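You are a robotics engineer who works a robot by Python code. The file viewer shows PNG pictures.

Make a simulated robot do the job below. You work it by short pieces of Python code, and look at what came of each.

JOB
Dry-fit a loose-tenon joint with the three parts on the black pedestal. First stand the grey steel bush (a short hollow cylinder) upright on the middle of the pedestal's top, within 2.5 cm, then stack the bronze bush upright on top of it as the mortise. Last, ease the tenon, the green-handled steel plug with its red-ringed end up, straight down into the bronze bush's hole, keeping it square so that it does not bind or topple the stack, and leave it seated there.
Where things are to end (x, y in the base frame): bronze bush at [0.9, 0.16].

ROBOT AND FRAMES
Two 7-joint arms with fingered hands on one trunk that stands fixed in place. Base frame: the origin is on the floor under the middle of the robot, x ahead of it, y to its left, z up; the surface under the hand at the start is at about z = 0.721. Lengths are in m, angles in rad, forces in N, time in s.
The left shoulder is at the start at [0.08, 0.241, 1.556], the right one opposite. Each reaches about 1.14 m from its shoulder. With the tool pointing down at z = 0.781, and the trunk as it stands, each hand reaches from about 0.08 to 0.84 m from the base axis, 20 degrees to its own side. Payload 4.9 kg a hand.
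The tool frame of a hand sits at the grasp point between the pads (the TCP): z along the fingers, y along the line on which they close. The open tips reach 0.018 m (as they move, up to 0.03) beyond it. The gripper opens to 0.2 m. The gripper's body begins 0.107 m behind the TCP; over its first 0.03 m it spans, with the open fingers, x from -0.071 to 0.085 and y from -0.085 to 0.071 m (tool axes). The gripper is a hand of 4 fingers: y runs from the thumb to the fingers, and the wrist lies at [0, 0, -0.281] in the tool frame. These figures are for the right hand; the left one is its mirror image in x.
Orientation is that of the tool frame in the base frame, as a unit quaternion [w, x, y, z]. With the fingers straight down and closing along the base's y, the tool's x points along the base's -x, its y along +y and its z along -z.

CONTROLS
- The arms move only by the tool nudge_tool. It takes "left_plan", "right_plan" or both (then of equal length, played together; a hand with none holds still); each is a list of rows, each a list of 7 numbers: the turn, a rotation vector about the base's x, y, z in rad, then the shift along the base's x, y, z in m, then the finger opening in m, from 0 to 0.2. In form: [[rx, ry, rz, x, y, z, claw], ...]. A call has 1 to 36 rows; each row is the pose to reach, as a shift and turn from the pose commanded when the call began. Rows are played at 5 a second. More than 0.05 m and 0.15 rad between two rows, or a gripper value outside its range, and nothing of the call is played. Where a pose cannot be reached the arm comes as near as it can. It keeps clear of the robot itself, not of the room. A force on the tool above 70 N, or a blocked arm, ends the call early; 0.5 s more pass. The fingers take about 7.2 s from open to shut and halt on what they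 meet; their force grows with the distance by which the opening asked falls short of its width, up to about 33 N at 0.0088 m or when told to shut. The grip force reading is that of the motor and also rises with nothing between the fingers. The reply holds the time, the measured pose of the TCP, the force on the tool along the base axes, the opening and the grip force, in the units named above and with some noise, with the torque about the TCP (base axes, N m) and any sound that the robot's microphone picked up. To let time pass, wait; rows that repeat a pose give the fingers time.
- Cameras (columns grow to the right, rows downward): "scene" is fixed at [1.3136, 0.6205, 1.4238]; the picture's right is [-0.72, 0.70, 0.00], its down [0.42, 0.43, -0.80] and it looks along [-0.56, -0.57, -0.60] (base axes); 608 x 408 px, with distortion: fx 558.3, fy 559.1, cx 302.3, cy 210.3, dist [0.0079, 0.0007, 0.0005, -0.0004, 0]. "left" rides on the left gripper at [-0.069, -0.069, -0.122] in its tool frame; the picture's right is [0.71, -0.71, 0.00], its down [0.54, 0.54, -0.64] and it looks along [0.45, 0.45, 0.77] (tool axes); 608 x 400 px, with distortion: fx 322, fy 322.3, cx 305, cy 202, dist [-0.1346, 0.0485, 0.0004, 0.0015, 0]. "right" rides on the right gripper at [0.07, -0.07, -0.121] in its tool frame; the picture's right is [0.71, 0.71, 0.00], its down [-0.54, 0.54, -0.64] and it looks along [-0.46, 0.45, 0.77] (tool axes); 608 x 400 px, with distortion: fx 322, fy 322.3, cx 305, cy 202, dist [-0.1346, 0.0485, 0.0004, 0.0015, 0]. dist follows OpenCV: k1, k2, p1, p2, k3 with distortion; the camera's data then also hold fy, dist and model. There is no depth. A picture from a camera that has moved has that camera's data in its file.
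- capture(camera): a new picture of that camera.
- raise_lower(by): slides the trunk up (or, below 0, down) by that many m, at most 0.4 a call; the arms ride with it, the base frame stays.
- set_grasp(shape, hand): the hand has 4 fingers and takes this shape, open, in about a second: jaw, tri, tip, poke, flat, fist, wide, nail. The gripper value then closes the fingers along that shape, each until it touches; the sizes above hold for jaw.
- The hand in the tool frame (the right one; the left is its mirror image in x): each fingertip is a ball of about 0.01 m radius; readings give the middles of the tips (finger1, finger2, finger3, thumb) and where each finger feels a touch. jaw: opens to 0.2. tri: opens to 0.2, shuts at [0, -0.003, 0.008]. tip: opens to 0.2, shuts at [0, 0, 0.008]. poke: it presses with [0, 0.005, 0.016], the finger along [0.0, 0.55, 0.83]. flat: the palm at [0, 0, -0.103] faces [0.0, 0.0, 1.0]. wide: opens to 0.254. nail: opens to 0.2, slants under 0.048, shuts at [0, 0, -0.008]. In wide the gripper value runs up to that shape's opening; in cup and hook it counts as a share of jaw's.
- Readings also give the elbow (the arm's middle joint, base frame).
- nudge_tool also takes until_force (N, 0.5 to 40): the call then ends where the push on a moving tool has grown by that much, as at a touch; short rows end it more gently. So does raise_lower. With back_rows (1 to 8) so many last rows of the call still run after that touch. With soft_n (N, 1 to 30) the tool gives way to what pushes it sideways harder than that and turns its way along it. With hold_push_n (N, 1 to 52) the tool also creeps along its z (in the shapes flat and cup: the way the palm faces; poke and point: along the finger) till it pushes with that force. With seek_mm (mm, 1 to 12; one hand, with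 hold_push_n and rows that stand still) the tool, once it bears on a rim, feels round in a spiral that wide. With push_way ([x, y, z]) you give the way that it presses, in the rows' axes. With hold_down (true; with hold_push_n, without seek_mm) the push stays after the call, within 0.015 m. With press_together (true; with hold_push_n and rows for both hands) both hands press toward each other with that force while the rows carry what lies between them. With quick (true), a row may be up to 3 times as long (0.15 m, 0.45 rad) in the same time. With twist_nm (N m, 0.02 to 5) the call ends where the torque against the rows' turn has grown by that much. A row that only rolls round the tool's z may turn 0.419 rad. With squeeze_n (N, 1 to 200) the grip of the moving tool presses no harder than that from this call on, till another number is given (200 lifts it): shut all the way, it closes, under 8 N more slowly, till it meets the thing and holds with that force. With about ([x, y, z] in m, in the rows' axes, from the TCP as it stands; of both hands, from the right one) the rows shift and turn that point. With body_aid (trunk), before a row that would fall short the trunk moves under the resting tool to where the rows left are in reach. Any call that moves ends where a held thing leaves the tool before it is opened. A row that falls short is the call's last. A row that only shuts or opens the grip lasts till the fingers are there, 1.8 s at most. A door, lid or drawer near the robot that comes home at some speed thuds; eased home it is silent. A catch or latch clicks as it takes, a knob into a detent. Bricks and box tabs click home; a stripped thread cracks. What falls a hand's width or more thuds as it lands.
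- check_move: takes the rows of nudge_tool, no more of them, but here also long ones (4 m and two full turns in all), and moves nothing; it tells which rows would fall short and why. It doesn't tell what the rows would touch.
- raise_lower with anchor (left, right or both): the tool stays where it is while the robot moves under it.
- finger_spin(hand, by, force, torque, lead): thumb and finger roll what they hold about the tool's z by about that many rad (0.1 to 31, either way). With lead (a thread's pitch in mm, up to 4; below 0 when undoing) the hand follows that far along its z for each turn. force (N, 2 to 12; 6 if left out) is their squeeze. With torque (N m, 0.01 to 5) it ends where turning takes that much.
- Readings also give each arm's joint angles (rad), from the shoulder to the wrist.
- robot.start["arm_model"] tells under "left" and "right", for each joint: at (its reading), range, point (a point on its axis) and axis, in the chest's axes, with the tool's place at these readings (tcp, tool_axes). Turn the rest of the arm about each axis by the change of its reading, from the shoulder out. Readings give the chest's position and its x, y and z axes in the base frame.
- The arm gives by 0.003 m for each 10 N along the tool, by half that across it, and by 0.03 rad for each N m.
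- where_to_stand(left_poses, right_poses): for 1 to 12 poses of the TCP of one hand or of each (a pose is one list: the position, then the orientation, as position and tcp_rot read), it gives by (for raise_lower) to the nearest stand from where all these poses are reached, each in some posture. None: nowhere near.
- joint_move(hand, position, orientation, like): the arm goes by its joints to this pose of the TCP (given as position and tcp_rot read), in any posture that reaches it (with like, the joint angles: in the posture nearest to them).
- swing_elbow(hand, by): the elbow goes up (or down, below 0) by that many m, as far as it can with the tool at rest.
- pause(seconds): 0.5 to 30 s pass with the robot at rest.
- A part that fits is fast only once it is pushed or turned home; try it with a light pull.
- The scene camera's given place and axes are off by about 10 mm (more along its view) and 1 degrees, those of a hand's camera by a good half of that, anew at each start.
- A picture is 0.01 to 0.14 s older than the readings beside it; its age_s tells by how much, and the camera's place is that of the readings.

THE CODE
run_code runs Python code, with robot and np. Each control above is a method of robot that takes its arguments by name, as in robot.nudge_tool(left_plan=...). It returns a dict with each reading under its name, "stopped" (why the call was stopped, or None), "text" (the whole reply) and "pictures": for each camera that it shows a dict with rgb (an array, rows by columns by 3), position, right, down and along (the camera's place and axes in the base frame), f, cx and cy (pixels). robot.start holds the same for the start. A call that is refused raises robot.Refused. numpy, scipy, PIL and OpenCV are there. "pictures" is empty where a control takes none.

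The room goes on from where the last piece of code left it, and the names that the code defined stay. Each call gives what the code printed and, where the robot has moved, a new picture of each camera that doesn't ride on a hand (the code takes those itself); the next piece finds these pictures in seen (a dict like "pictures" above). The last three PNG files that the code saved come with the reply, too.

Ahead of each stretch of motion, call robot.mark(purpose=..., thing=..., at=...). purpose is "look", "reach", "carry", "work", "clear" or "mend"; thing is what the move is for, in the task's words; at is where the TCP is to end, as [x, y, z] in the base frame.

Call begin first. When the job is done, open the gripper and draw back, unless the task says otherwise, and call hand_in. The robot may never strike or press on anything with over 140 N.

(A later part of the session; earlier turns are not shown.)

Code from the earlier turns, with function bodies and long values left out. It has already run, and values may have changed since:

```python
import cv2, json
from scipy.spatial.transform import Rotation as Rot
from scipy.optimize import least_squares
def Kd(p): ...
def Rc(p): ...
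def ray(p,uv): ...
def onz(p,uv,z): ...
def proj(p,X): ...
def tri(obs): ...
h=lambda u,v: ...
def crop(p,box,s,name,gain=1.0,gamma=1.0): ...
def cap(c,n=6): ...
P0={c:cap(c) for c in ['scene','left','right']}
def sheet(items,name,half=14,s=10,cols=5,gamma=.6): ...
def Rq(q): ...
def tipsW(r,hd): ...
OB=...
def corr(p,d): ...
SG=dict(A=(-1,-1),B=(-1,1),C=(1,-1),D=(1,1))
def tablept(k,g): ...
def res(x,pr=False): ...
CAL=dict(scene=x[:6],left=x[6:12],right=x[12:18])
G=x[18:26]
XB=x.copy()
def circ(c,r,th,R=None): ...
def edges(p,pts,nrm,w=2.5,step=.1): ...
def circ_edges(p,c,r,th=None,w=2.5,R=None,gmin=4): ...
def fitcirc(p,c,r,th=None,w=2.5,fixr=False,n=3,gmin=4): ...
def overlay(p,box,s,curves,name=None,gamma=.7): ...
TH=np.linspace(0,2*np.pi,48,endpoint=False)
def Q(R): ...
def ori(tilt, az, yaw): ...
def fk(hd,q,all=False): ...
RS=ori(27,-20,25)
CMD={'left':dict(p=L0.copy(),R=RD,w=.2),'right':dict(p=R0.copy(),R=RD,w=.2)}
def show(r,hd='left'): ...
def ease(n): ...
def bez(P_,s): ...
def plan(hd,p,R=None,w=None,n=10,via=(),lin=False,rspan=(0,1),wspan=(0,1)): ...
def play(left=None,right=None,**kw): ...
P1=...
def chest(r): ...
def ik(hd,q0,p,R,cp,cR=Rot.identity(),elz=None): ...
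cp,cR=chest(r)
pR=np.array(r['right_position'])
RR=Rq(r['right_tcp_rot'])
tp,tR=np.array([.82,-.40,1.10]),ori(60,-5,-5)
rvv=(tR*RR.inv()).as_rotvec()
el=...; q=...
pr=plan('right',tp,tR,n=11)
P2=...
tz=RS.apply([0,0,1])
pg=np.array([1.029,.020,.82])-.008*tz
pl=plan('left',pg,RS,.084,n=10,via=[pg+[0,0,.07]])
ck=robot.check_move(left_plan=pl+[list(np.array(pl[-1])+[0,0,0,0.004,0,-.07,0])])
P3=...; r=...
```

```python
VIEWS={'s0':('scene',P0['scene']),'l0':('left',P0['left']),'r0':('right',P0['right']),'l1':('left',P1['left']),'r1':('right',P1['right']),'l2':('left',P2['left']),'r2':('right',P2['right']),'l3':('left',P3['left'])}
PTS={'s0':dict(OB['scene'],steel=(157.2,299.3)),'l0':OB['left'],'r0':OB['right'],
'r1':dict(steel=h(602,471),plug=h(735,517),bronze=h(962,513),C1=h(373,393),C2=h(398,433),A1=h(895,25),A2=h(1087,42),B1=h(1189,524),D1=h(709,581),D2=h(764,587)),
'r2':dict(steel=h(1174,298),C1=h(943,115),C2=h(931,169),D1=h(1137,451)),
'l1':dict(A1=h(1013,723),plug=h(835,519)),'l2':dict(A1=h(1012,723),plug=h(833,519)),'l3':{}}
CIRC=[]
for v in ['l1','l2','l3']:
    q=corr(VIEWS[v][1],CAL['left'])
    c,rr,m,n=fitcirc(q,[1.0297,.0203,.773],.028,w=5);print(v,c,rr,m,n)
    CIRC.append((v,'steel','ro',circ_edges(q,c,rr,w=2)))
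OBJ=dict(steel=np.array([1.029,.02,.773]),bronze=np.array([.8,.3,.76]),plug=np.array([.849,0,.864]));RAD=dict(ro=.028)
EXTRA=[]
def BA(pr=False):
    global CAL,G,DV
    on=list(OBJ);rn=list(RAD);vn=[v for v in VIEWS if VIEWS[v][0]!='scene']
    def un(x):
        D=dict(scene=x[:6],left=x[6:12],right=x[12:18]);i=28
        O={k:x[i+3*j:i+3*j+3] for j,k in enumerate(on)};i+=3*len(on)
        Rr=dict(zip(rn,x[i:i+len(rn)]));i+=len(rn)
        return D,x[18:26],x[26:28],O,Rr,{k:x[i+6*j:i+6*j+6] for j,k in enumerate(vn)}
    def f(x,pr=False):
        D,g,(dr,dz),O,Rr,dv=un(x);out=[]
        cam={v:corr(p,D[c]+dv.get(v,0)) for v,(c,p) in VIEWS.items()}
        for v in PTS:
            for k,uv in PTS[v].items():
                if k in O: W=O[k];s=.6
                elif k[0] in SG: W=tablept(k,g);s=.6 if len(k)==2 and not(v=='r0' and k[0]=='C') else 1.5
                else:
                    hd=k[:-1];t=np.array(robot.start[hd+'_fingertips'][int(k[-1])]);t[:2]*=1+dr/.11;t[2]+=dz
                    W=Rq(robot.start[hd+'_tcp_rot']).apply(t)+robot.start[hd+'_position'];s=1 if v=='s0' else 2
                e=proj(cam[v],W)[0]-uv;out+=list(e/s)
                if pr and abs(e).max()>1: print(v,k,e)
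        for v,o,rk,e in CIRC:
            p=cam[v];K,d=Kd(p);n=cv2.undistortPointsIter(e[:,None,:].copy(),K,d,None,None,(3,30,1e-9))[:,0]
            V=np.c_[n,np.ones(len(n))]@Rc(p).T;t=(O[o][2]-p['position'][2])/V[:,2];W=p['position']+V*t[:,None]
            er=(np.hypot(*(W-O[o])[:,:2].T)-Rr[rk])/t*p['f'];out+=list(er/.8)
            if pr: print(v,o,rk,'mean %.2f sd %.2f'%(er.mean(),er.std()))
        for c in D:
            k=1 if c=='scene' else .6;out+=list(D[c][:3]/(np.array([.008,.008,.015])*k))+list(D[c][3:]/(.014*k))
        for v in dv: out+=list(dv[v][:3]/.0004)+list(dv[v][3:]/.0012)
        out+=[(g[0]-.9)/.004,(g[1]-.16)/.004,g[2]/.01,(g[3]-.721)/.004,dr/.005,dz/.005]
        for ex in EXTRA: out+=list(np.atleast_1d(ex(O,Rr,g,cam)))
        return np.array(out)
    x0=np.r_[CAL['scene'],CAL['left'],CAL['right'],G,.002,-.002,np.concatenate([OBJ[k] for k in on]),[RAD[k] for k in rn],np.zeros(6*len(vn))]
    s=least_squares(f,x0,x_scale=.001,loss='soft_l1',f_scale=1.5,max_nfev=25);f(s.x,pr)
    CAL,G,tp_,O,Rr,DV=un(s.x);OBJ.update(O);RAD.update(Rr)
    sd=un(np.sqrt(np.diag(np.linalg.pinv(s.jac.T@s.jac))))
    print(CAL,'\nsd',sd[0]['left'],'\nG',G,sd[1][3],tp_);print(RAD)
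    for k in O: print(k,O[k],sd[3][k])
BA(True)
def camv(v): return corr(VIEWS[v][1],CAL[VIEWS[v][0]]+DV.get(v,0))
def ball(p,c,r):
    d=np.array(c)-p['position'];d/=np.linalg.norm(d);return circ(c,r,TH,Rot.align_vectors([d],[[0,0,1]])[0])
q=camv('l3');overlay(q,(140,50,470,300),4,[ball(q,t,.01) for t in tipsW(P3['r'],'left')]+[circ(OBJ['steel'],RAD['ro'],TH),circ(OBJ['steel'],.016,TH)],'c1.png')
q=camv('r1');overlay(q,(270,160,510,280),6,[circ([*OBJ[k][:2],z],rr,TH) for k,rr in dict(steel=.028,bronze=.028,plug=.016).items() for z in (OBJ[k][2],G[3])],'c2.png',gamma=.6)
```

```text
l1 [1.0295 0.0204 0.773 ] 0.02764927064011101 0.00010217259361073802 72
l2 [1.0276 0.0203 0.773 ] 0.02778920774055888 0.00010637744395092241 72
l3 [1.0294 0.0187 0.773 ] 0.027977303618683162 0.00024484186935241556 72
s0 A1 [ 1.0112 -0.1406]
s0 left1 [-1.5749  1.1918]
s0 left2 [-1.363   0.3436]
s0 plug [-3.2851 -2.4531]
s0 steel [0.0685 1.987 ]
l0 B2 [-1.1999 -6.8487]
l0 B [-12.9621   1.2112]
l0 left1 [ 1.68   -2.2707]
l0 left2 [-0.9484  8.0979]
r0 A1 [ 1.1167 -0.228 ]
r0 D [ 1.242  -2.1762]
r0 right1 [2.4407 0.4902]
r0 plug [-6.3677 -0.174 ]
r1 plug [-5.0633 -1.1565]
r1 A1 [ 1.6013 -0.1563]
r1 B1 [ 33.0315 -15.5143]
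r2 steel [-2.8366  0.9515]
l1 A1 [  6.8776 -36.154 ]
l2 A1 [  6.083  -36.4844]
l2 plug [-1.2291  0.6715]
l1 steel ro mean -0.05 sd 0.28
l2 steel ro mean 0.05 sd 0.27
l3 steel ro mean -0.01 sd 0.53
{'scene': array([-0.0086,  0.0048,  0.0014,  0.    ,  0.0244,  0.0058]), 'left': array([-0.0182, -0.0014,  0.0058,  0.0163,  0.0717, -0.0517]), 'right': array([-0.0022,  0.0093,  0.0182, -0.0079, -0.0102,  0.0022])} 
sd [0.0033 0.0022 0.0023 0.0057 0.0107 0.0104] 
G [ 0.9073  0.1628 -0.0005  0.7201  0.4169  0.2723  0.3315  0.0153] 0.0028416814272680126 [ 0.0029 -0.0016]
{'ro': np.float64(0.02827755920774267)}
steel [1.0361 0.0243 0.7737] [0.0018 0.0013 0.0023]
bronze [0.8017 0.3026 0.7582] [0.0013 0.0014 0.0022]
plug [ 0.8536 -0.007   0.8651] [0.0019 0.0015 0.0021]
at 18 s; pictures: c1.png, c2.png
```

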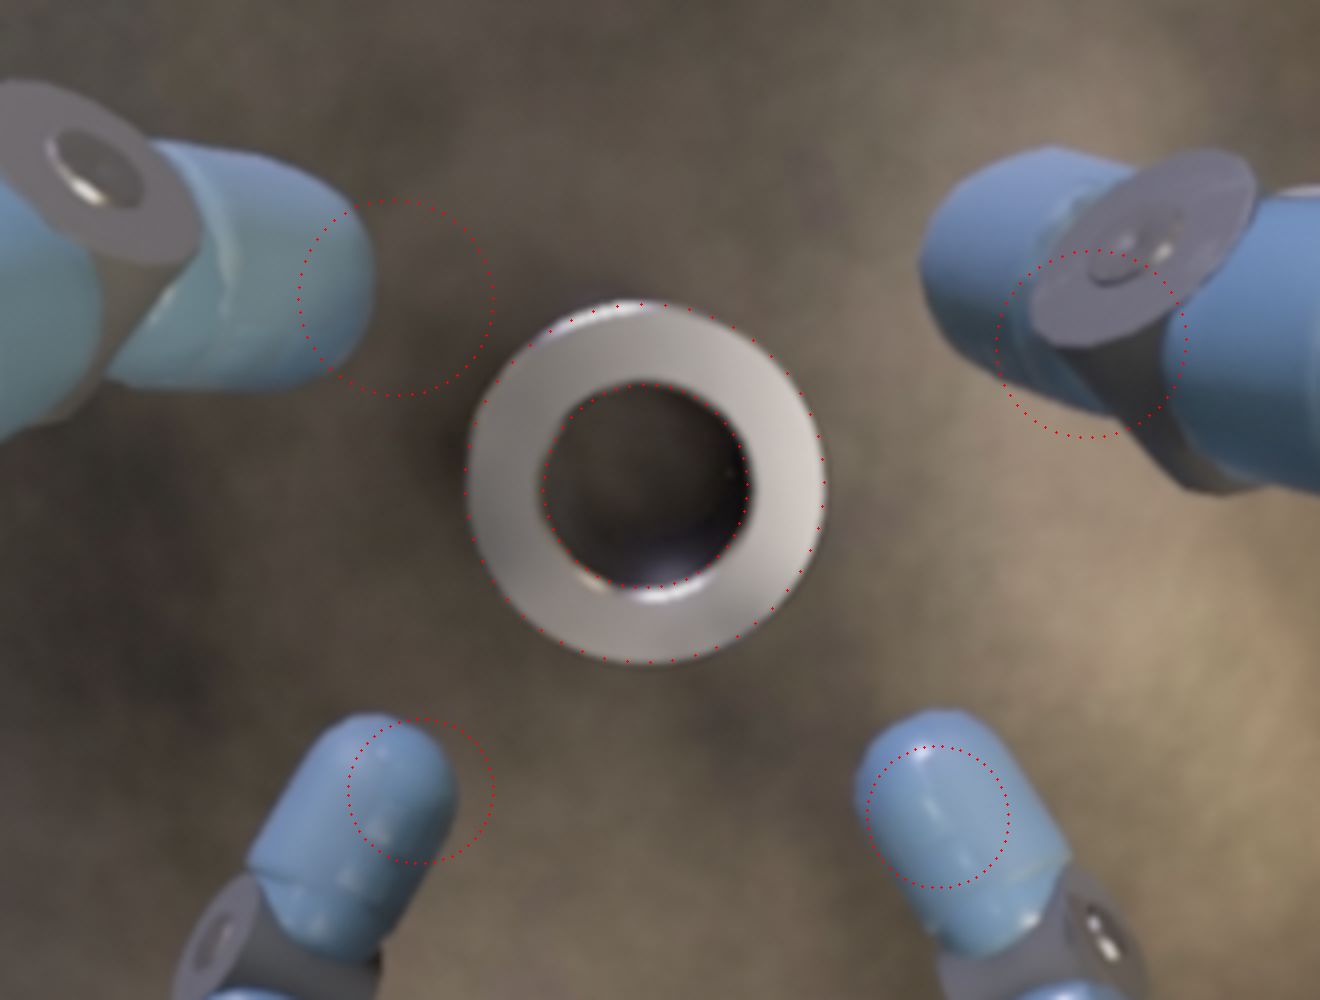

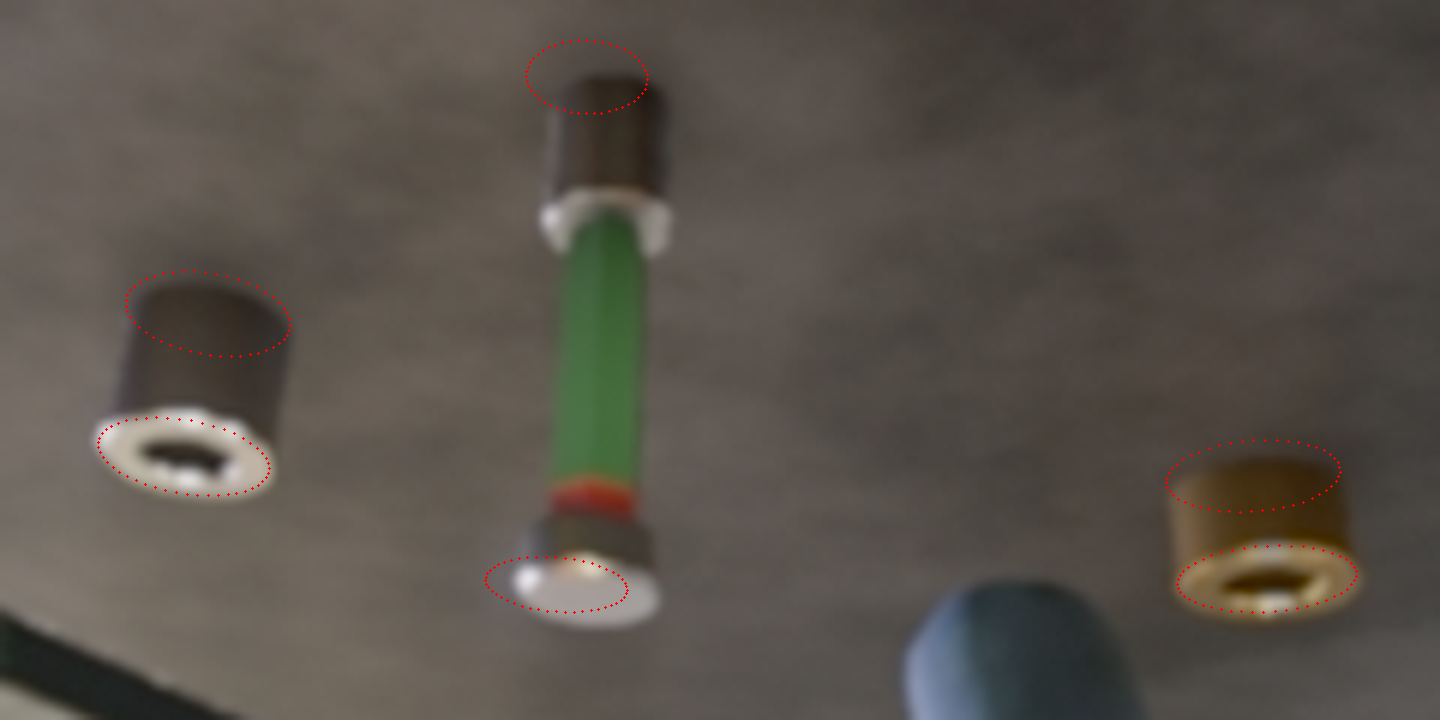

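```python
for v in ['l1','l2']: PTS[v]['A2']=PTS[v].pop('A1')
PTS['r1']['B2']=PTS['r1'].pop('B1')
CAL=dict(scene=XB[:6],left=XB[6:12],right=XB[12:18]);G=XB[18:26]
OBJ=dict(steel=np.array([1.029,.02,.773]),bronze=np.array([.8,.3,.76]),plug=np.array([.849,0,.864]))
BA(True)
q=camv('l3');overlay(q,(140,50,470,300),4,[ball(q,t,.01) for t in tipsW(P3['r'],'left')]+[circ(OBJ['steel'],RAD['ro'],TH),circ(OBJ['steel'],.016,TH)],'c1.png')
q=camv('r1');overlay(q,(270,160,510,280),6,[circ([*OBJ[k][:2],z],rr,TH) for k,rr in dict(steel=.028,bronze=.028,plug=.016).items() for z in (OBJ[k][2],G[3])],'c2.png',gamma=.6)
q=camv('s0');overlay(q,(120,180,430,370),5,[circ([*OBJ[k][:2],z],rr,TH) for k,rr in dict(steel=.028,bronze=.028,plug=.016).items() for z in (OBJ[k][2],G[3])],'c3.png',gamma=.6)
```

```text
l0 B [-2.8895  1.8891]
l0 left1 [-0.3789 -1.4525]
l0 left2 [ 1.1985 -2.4238]
r0 D [ 1.223  -2.0931]
r0 right1 [1.2221 0.6817]
l1 steel ro mean -0.07 sd 0.28
l2 steel ro mean 0.05 sd 0.28
l3 steel ro mean 0.02 sd 0.47
{'scene': array([-0.0027,  0.0051,  0.0098,  0.0013,  0.0193,  0.0091]), 'left': array([ 0.0009, -0.0026,  0.0105,  0.0028,  0.0049,  0.0145]), 'right': array([-0.0012,  0.0081,  0.0187, -0.0063, -0.0121,  0.0028])} 
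sd [0.0013 0.0014 0.0016 0.003  0.0033 0.0021] 
G [ 0.9055  0.1594 -0.0016  0.72    0.4141  0.2702  0.33    0.0149] 0.002698951557557193 [ 0.002  -0.0004]
{'ro': np.float64(0.027764687887489578)}
steel [1.0296 0.0196 0.7729] [0.001  0.0009 0.0018]
bronze [0.8004 0.2998 0.7577] [0.0011 0.0012 0.0019]
plug [ 0.8492 -0.0015  0.8629] [0.0009 0.0008 0.0017]
at 18 s; pictures: c1.png, c2.png, c3.png
```

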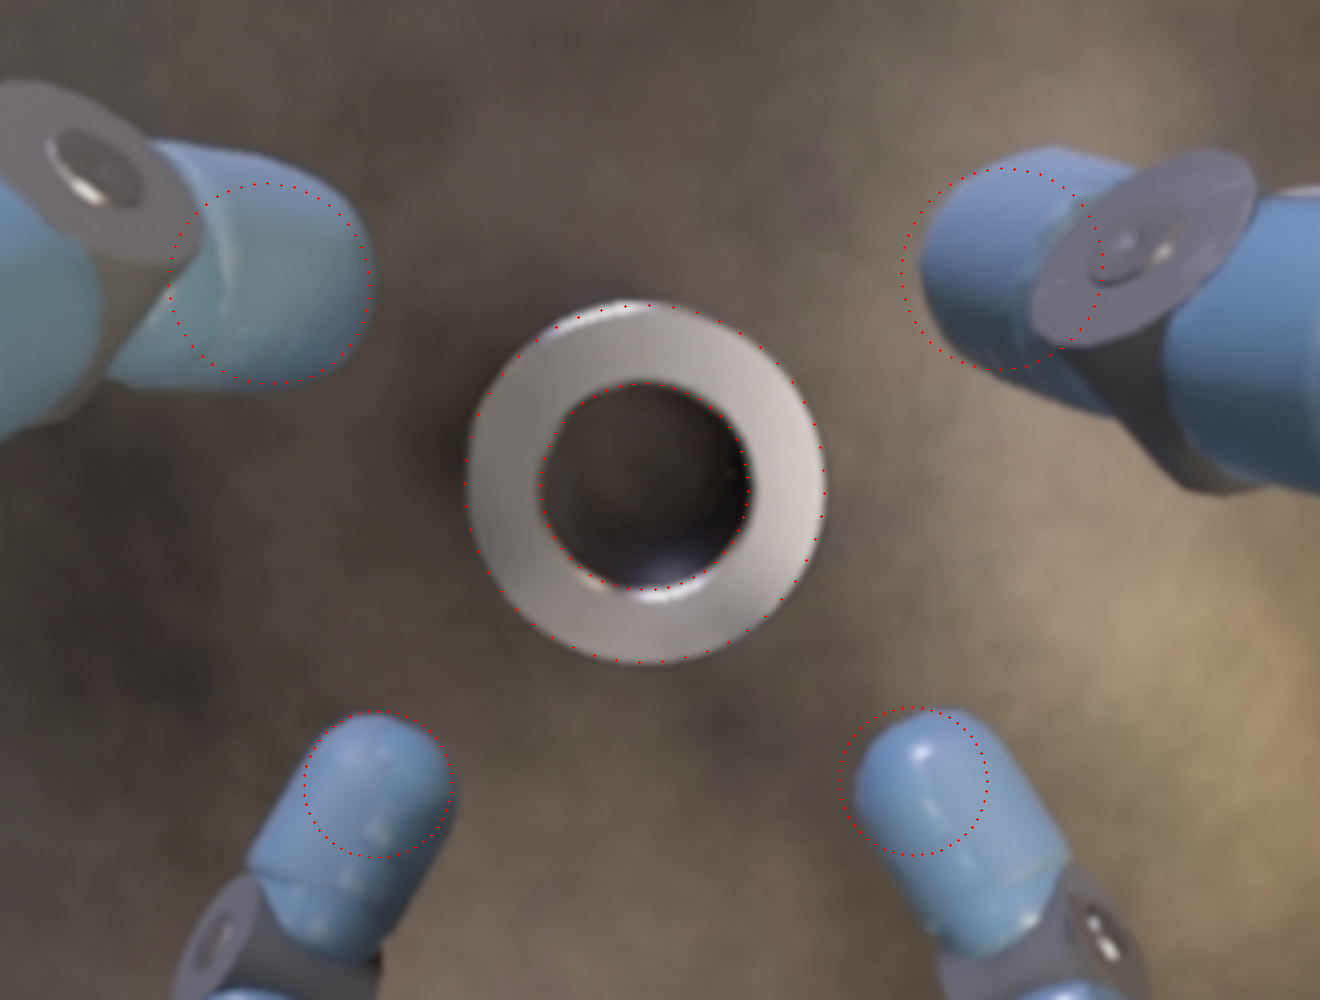

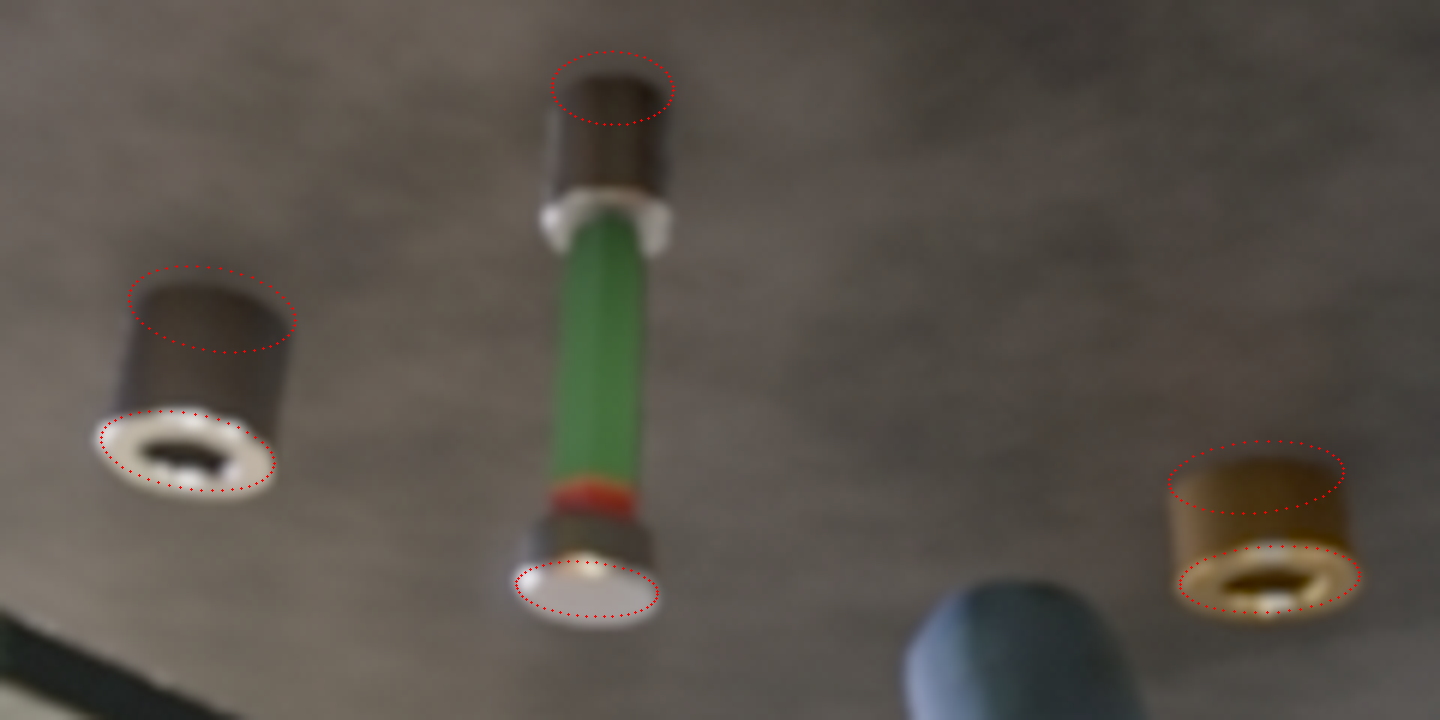

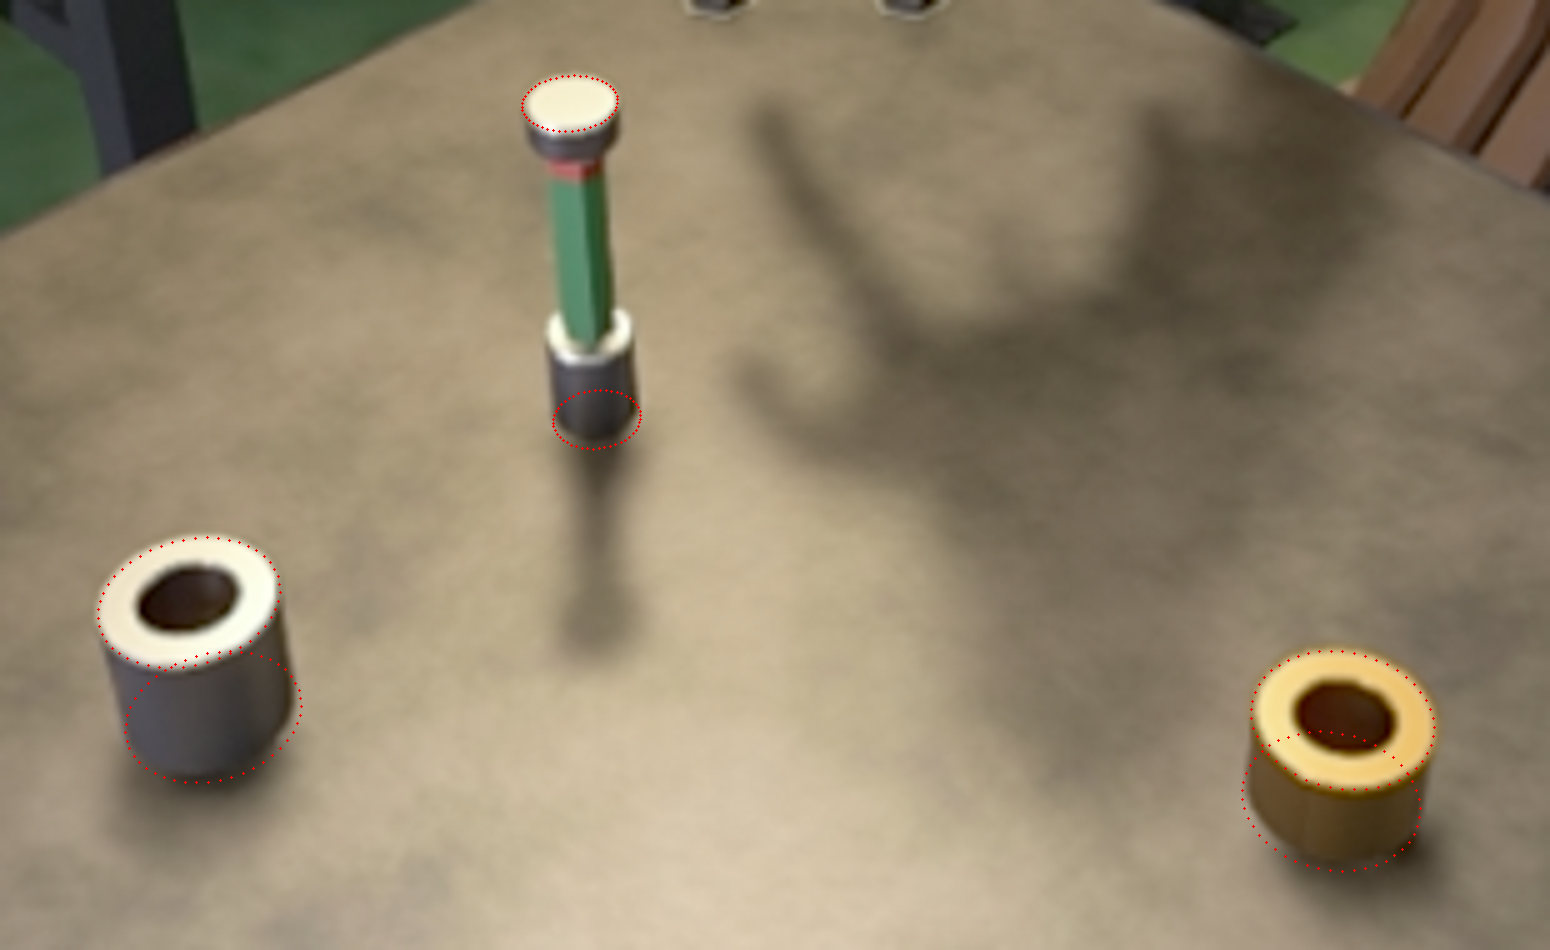

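```python
OFF=np.array([-.002,.0003,.0022])
g=np.array([1.0296,.0198,.7515])-.008*tz
robot.mark(purpose='reach',thing='grey steel bush',at=[float(v) for v in g])
r=play(plan('left',g-OFF,RS,.076,n=9,via=[g-OFF+[0,0,.05]],wspan=(0,.6)),until_force=8)
if not r['stopped'] and np.linalg.norm(np.array(r['left_position'])-g)<.004:
    r=play([[0,0,0,0,0,0,.048]],squeeze_n=25)
P4={c:cap(c) for c in ['scene','left','right']};P4['r']=r
crop(P4['left'],(0,0,608,400),2,'left1.png',gamma=.7);crop(P4['scene'],(90,180,290,370),5,'c1.png',gamma=.7)
```

```text
stopped: None
t: 21.6
left_position: [1.0287, 0.0211, 0.7581]
left_tcp_rot: [0.196, -0.209, 0.95, -0.124]
left_contact_force: [-0.5, -0.5, -0.6]
left_moment: [-0.03, 0.02, 0.02]
left_width: 0.077
left_grip_force: 0.0
left_shape: jaw
left_fingertips: [[-0.0478, 0.0001, 0.0078], [0.0001, 0.0481, 0.0077], [0.0478, 0.0002, 0.0082], [0.0004, -0.0473, 0.0086]]
left_joint angles: [-0.22, 1.169, 0.037, 0.59, 0.035, -1.288, 2.199]
left_elbow: [0.4983, 0.1494, 0.9793]
left joints allow a turn about the tool's z of: [5.411, -0.873]
trunk travel left (down, up): [-0.132, 0.708]
chest position: [0.0049, -0.002, 1.1147]
chest axes: [[1.0, 0.0, -0.0058], [0.0, 1.0, 0.0012], [0.0058, -0.0012, 1.0]]

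stopped: None
t: 23.6
left_position: [1.0288, 0.0209, 0.7581]
left_tcp_rot: [0.195, -0.208, 0.951, -0.124]
left_contact_force: [-0.4, -0.9, -0.8]
left_mean force: [-0.63, 0.36, -0.22]
left_moment: [0.03, 0.03, -0.03]
left_width: 0.0599
left_grip_force: 24.8
left_shape: jaw
left_fingertips: [[-0.0356, 0.0003, 0.0059], [-0.0006, 0.0377, 0.0063], [0.0368, -0.001, 0.0069], [0.0, -0.0347, 0.0061]]
left_touch: [[-0.0291, -0.0007, 0.0042], [0.0004, 0.031, 0.0082], [0.0304, -0.0003, 0.0085], [0.0005, -0.0285, 0.0034]]
left_joint angles: [-0.22, 1.173, 0.037, 0.583, 0.035, -1.288, 2.201]
left_elbow: [0.4988, 0.1479, 0.9774]
left joints allow a turn about the tool's z of: [5.411, -0.873]
trunk travel left (down, up): [-0.132, 0.708]
chest position: [0.0071, -0.0011, 1.1146]
chest axes: [[1.0, -0.0001, -0.0063], [0.0001, 1.0, 0.0012], [0.0063, -0.0012, 1.0]]
at 24 s; pictures: scene, left1.png, c1.png
```

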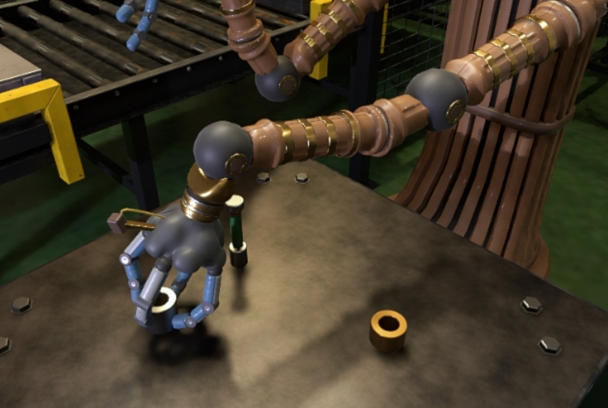

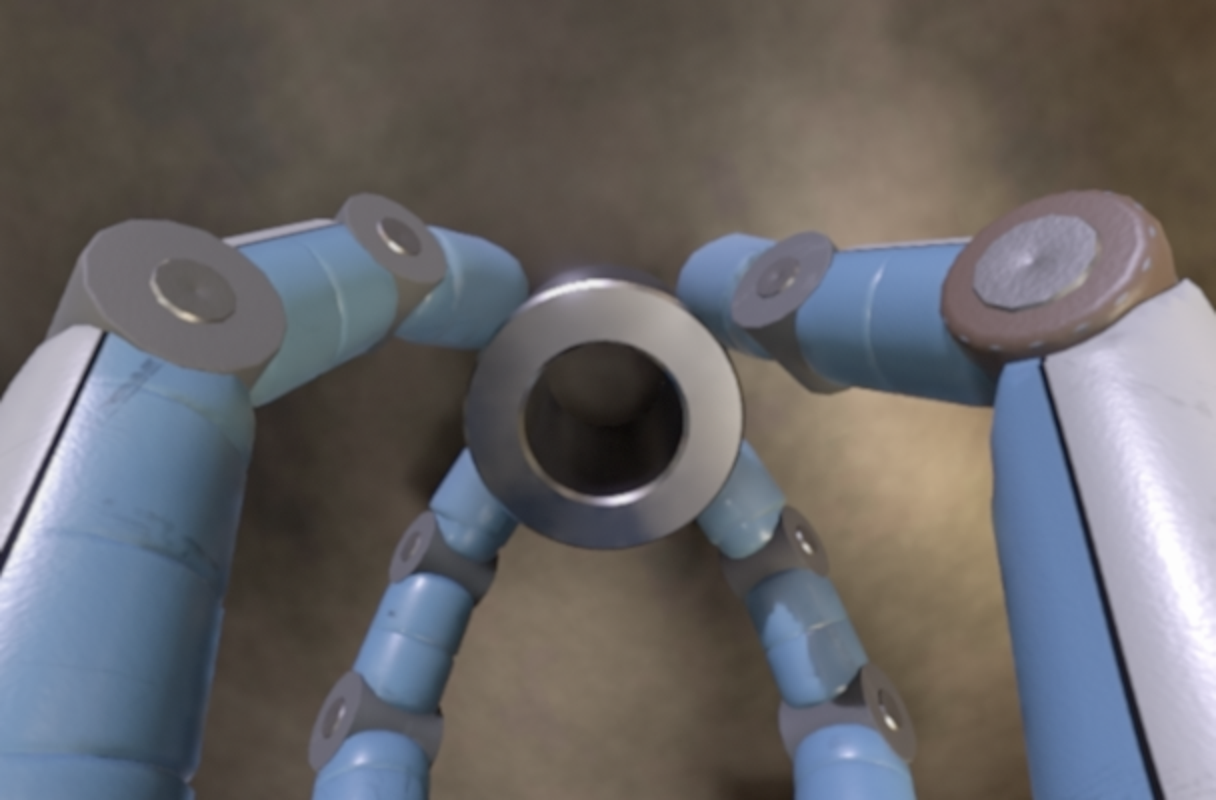

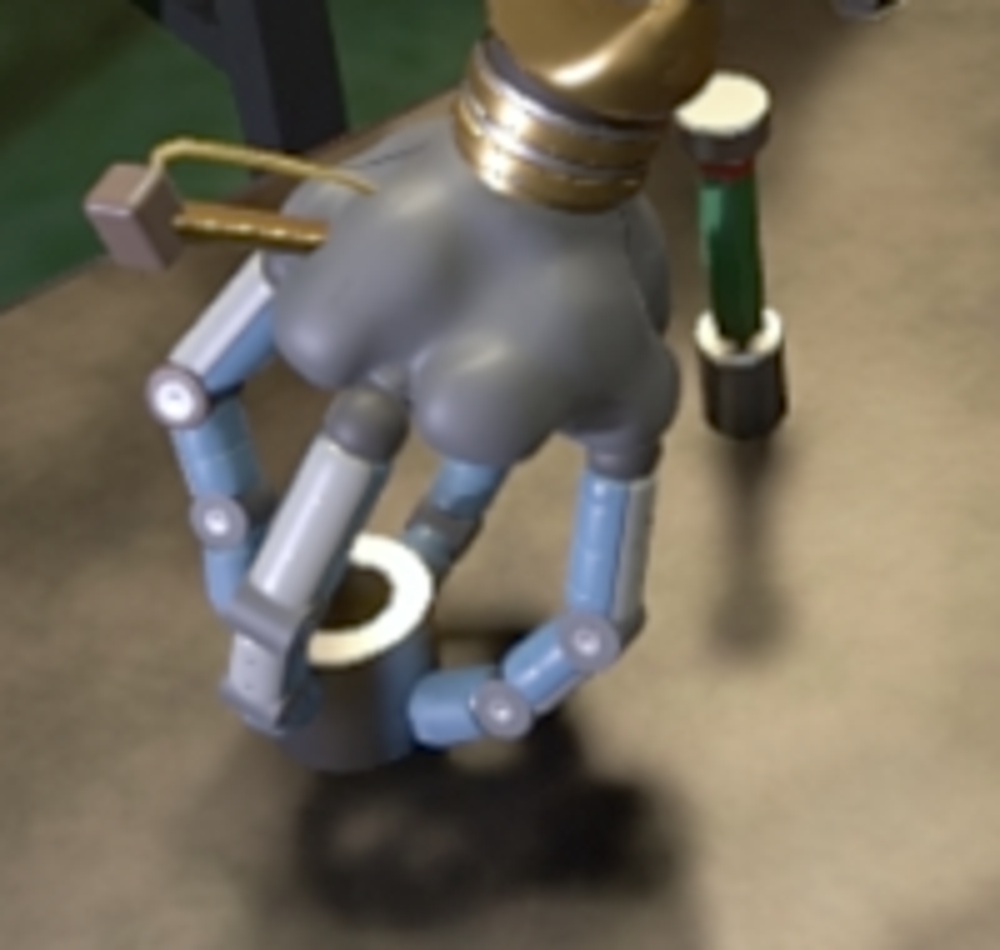

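```python
VIEWS['l4']=('left',P4['left']);q=corr(P4['left'],CAL['left'])
f4=fitcirc(q,OBJ['steel']+[.002,0,0],.028,w=8);print(f4)
MID=np.array([.901,.160])
c=CMD['left']['p'];d=np.r_[MID-f4[0][:2],.018]
pl=plan('left',c+d,n=18,via=[c+[0,0,.07],c+[0,.12,.05],c+d+[0,0,.05]])
print(np.array(pl)[:,3:6])
cp,cR=chest(r);qq=r['left_joint angles']
for row in pl: qq,e,el=ik('left',qq,c+row[3:6],RS,cp,cR)
print(qq,el,cR.apply(fk('left',qq,True)[2][4])+cp)
robot.mark(purpose='carry',thing='grey steel bush',at=[float(v) for v in c+d-[0,0,.018]])
r=play(pl)
P5={c:cap(c) for c in ['scene','left']};P5['r']=r
crop(P5['left'],(0,0,608,400),2,'left1.png',gamma=.7);crop(P5['scene'],(180,180,380,370),5,'c1.png',gamma=.7)
```

```text
(array([1.0284, 0.0218, 0.7729]), np.float64(0.02887175554694626), np.float64(0.00026053933906898703), 40)
[[-0.      0.      0.0018]
 [-0.      0.0005  0.0073]
 [-0.0001  0.0028  0.016 ]
 [-0.0008  0.0087  0.0265]
 [-0.0028  0.0196  0.0364]
 [-0.0072  0.0345  0.0442]
 [-0.0144  0.0514  0.0495]
 [-0.0245  0.0689  0.0527]
 [-0.0374  0.0855  0.0543]
 [-0.0523  0.1004  0.0543]
 [-0.0684  0.1129  0.0531]
 [-0.0847  0.1227  0.0505]
 [-0.0999  0.1299  0.0464]
 [-0.1128  0.1346  0.0405]
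 [-0.1219  0.1371  0.0329]
 [-0.1263  0.138   0.0252]
 [-0.1273  0.1382  0.0198]
 [-0.1274  0.1382  0.018 ]]
[-0.1015  0.7667  0.0777  1.4248  0.0903 -1.7358  2.0759] [0.4201 0.2083 0.8202] [0.5518 0.2044 0.8627]
stopped: stopped in row 11 (left hand): the held thing left the tool; the commanded pose is now the measured one
t: 26.1
left_position: [0.9728, 0.1216, 0.8165]
left_tcp_rot: [0.198, -0.209, 0.949, -0.125]
left_contact_force: [0.4, 0.2, 0.0]
left_moment: [0.03, 0.01, -0.02]
left_width: 0.0459
left_grip_force: 0.0
left_shape: jaw
left_fingertips: [[-0.0317, 0.001, 0.0081], [-0.0001, 0.0318, 0.0082], [0.0311, -0.0003, 0.0082], [-0.0001, -0.0329, 0.0085]]
left_joint angles: [-0.117, 0.976, 0.037, 1.129, 0.087, -1.639, 2.119]
left_elbow: [0.4688, 0.1975, 0.8966]
left joints allow a turn about the tool's z of: [5.585, -1.396]
trunk travel left (down, up): [-0.132, 0.708]
chest position: [0.0064, -0.0005, 1.1139]
chest axes: [[1.0, -0.0001, -0.0056], [0.0001, 1.0, 0.0008], [0.0056, -0.0008, 1.0]]
stopped in row 11 (left hand): the held thing left the tool; the commanded pose is now the measured one
at 26 s; pictures: scene, left1.png, c1.png
```

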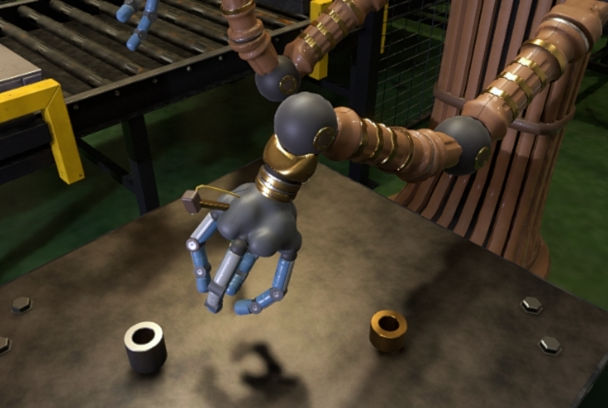

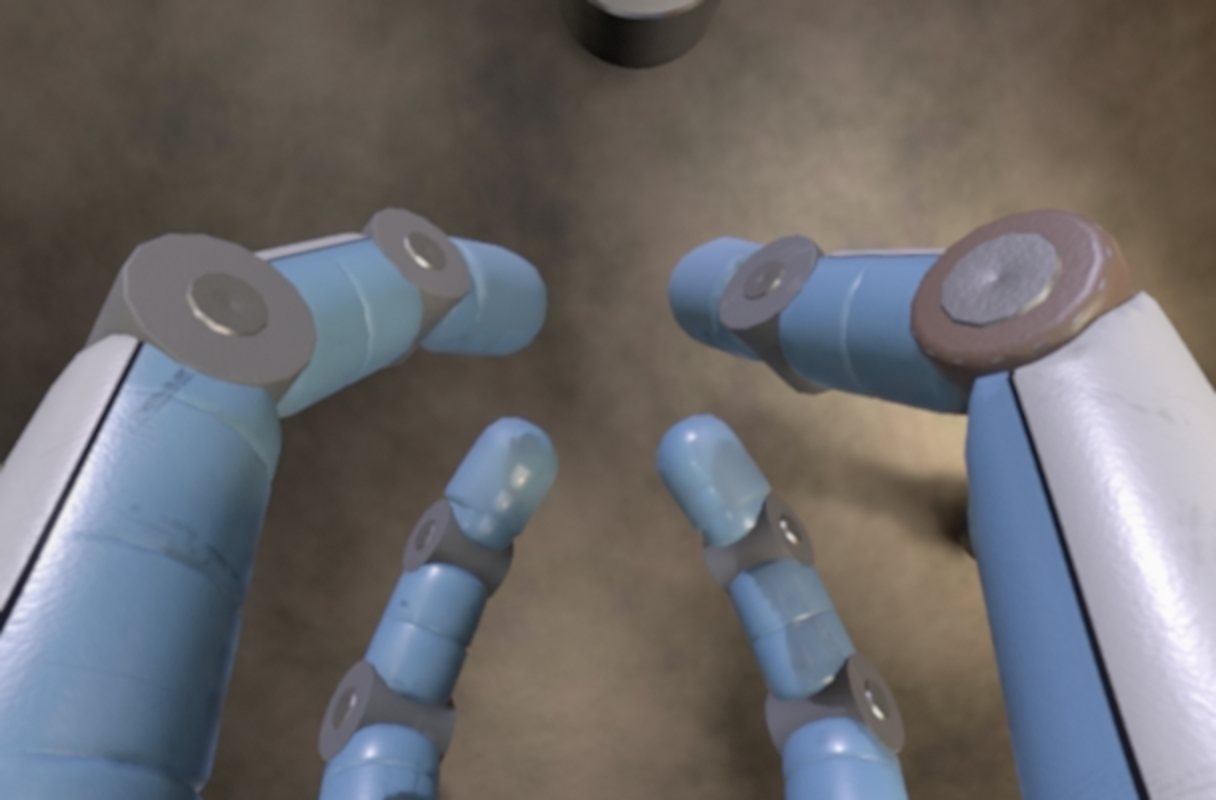

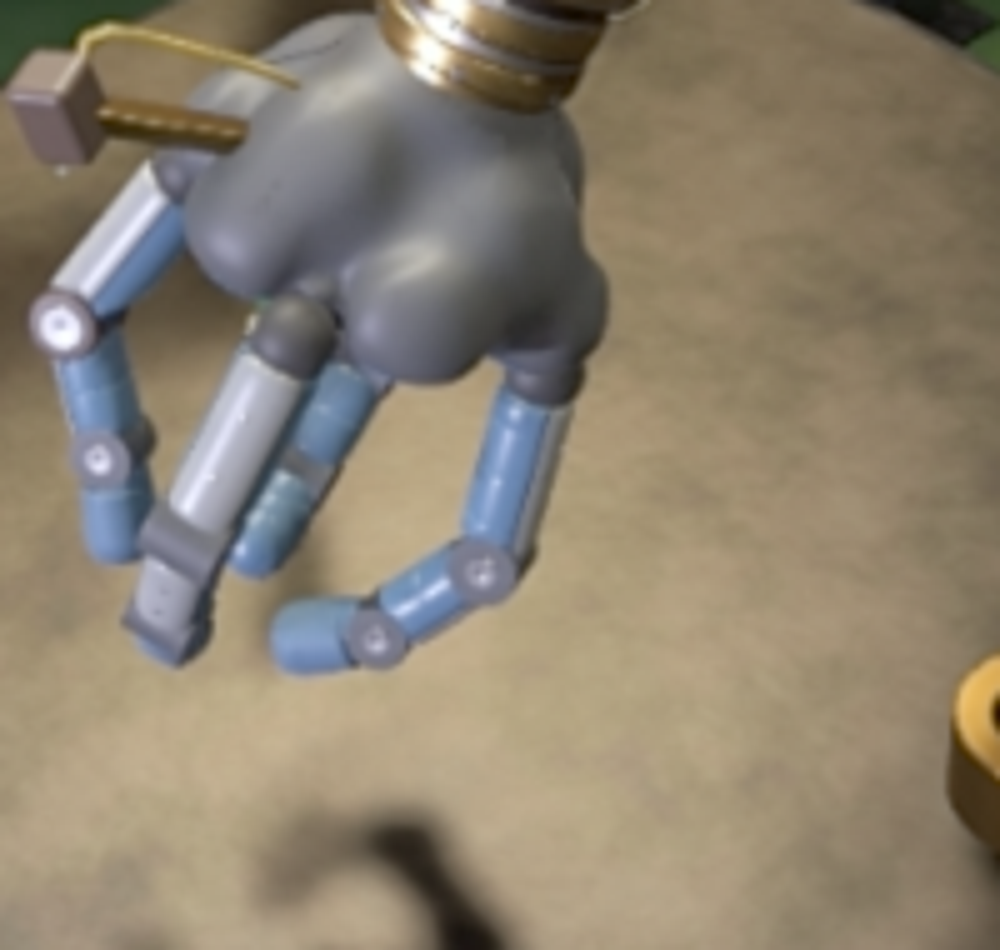

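```python
S=corr(P5['scene'],CAL['scene'])
for rr in (.028,.016):
    f5=fitcirc(S,onz(S,(143.5,335),.7729),rr,w=3);print(f5)
for rr in (.028,.016): print('orig',fitcirc(camv('s0'),OBJ['steel'],rr,w=3))
print('bronze',fitcirc(S,OBJ['bronze'],.016))
st=f5[0];q=corr(P5['left'],CAL['left'])
overlay(q,(260,0,380,60),8,[circ([*st[:2],z],.028,TH) for z in (.7729,.7235)],'c1.png',gamma=.6)
overlay(S,(110,305,190,390),10,[circ([*st[:2],z],.028,TH) for z in (.7729,.7235)],'c2.png',gamma=.6)
print(np.hypot(st[0]-.081,st[1]-.24),np.degrees(np.arctan2(st[1]-.24,st[0]-.081)))
q=corr(P4['left'],CAL['left'])
overlay(q,(200,100,410,300),5,[circ([*f4[0][:2],z],rr,TH) for z in (.7729,.7235) for rr in (.028,.016)]+[ball(q,t,.01) for t in tipsW(P4['r'],'left')],'c3.png',gamma=.5)
```

```text
(array([1.0855, 0.0659, 0.7729]), np.float64(0.02766982924297082), np.float64(0.00020320982196016593), 72)
(array([1.0854, 0.0658, 0.7729]), np.float64(0.016253638367438556), np.float64(0.0001574250029605876), 72)
orig (array([1.0296, 0.0186, 0.7729]), np.float64(0.027784258226303107), np.float64(0.000270739358157664), 72)
orig (array([1.0293, 0.0184, 0.7729]), np.float64(0.01617143375223662), np.float64(0.00016910111709324271), 72)
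bronze (array([0.8   , 0.2999, 0.7577]), np.float64(0.015764730866409105), np.float64(0.00021684683086211232), 72)
1.0193861128084691 -9.840679115129024
at 26 s; pictures: c1.png, c2.png, c3.png
```

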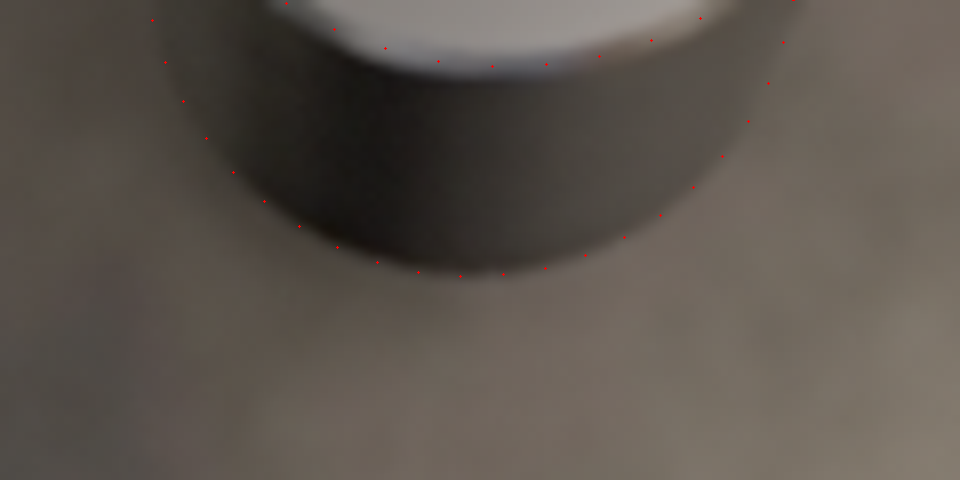

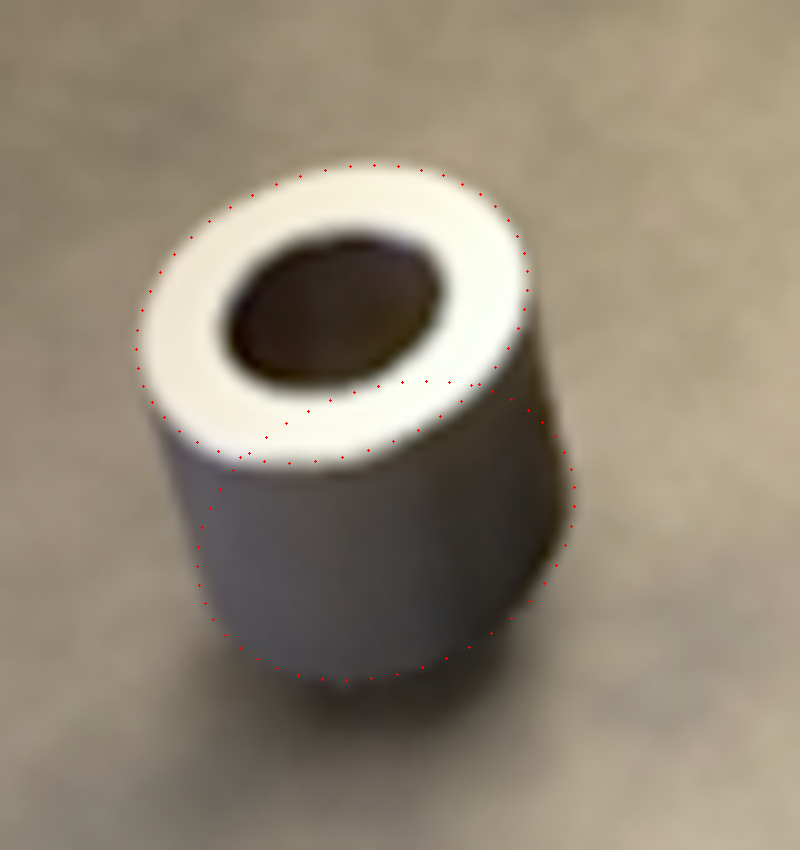

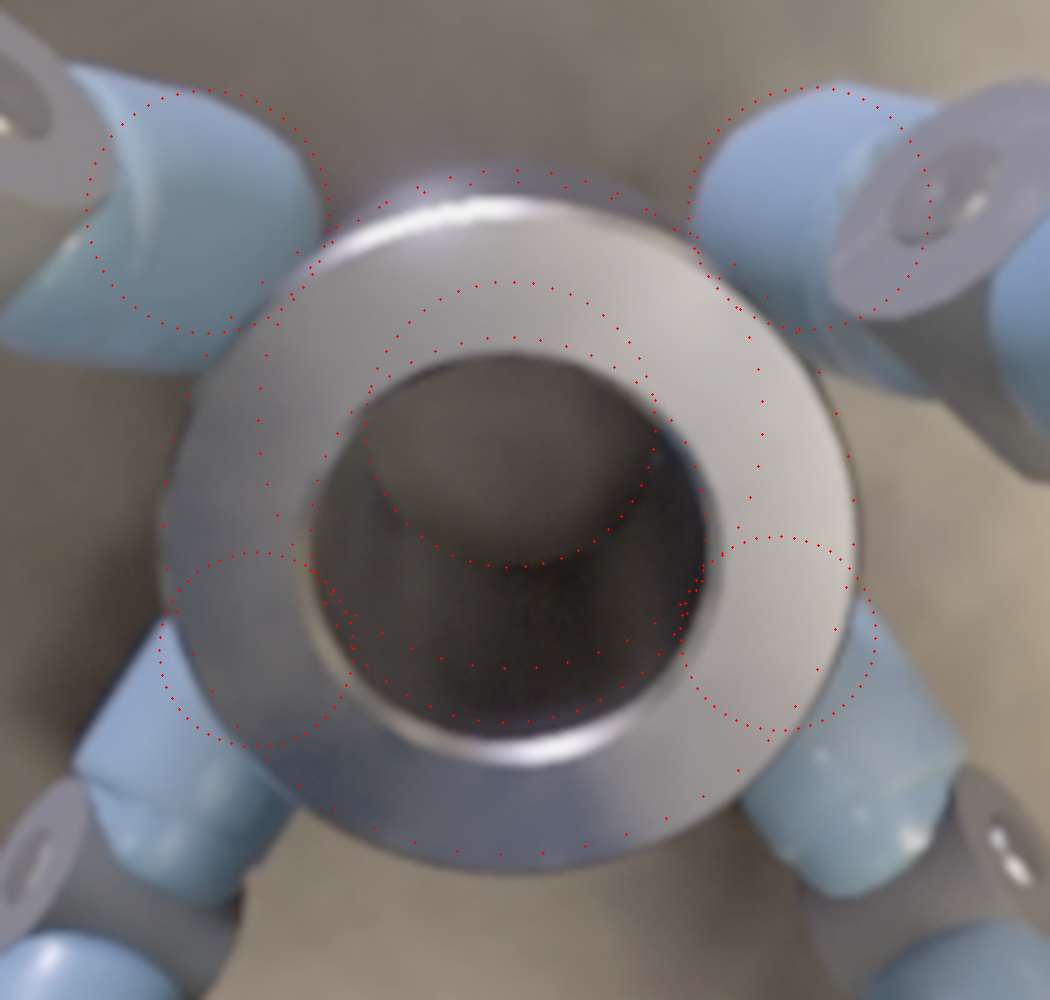

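```python
robot.mark(purpose='mend',thing='grey steel bush',at=[1.08,.067,.757])
r=robot.set_grasp(shape='poke',hand='left');show(r)
P6={c:cap(c) for c in ['scene','left']};P6['r']=r
crop(P6['left'],(0,0,608,400),2,'left1.png',gamma=.7);crop(P6['scene'],(120,170,340,380),5,'c1.png',gamma=.7)
```

```text
stopped: None
t: 27.8
left_position: [0.9728, 0.1221, 0.8166]
left_tcp_rot: [0.196, -0.209, 0.95, -0.124]
left_contact_force: [-0.1, 0.3, -0.7]
left_moment: [-0.01, -0.01, 0.01]
left_width: 0.0
left_grip_force: 0.1
left_shape: poke
left_fingertips: [[-0.0328, -0.0007, -0.0365], [0.0003, 0.0314, -0.0367], [0.0311, 0.0003, -0.0352], [-0.0004, 0.0007, 0.007]]
left_joint angles: [-0.115, 0.977, 0.037, 1.126, 0.087, -1.642, 2.119]
left_elbow: [0.472, 0.1983, 0.8957]
trunk travel left (down, up): [-0.132, 0.708]
chest position: [0.0065, -0.0005, 1.1139]
chest axes: [[1.0, 0.0, -0.0056], [0.0, 1.0, 0.0008], [0.0056, -0.0008, 1.0]]
at 28 s; pictures: scene, left1.png, c1.png
```

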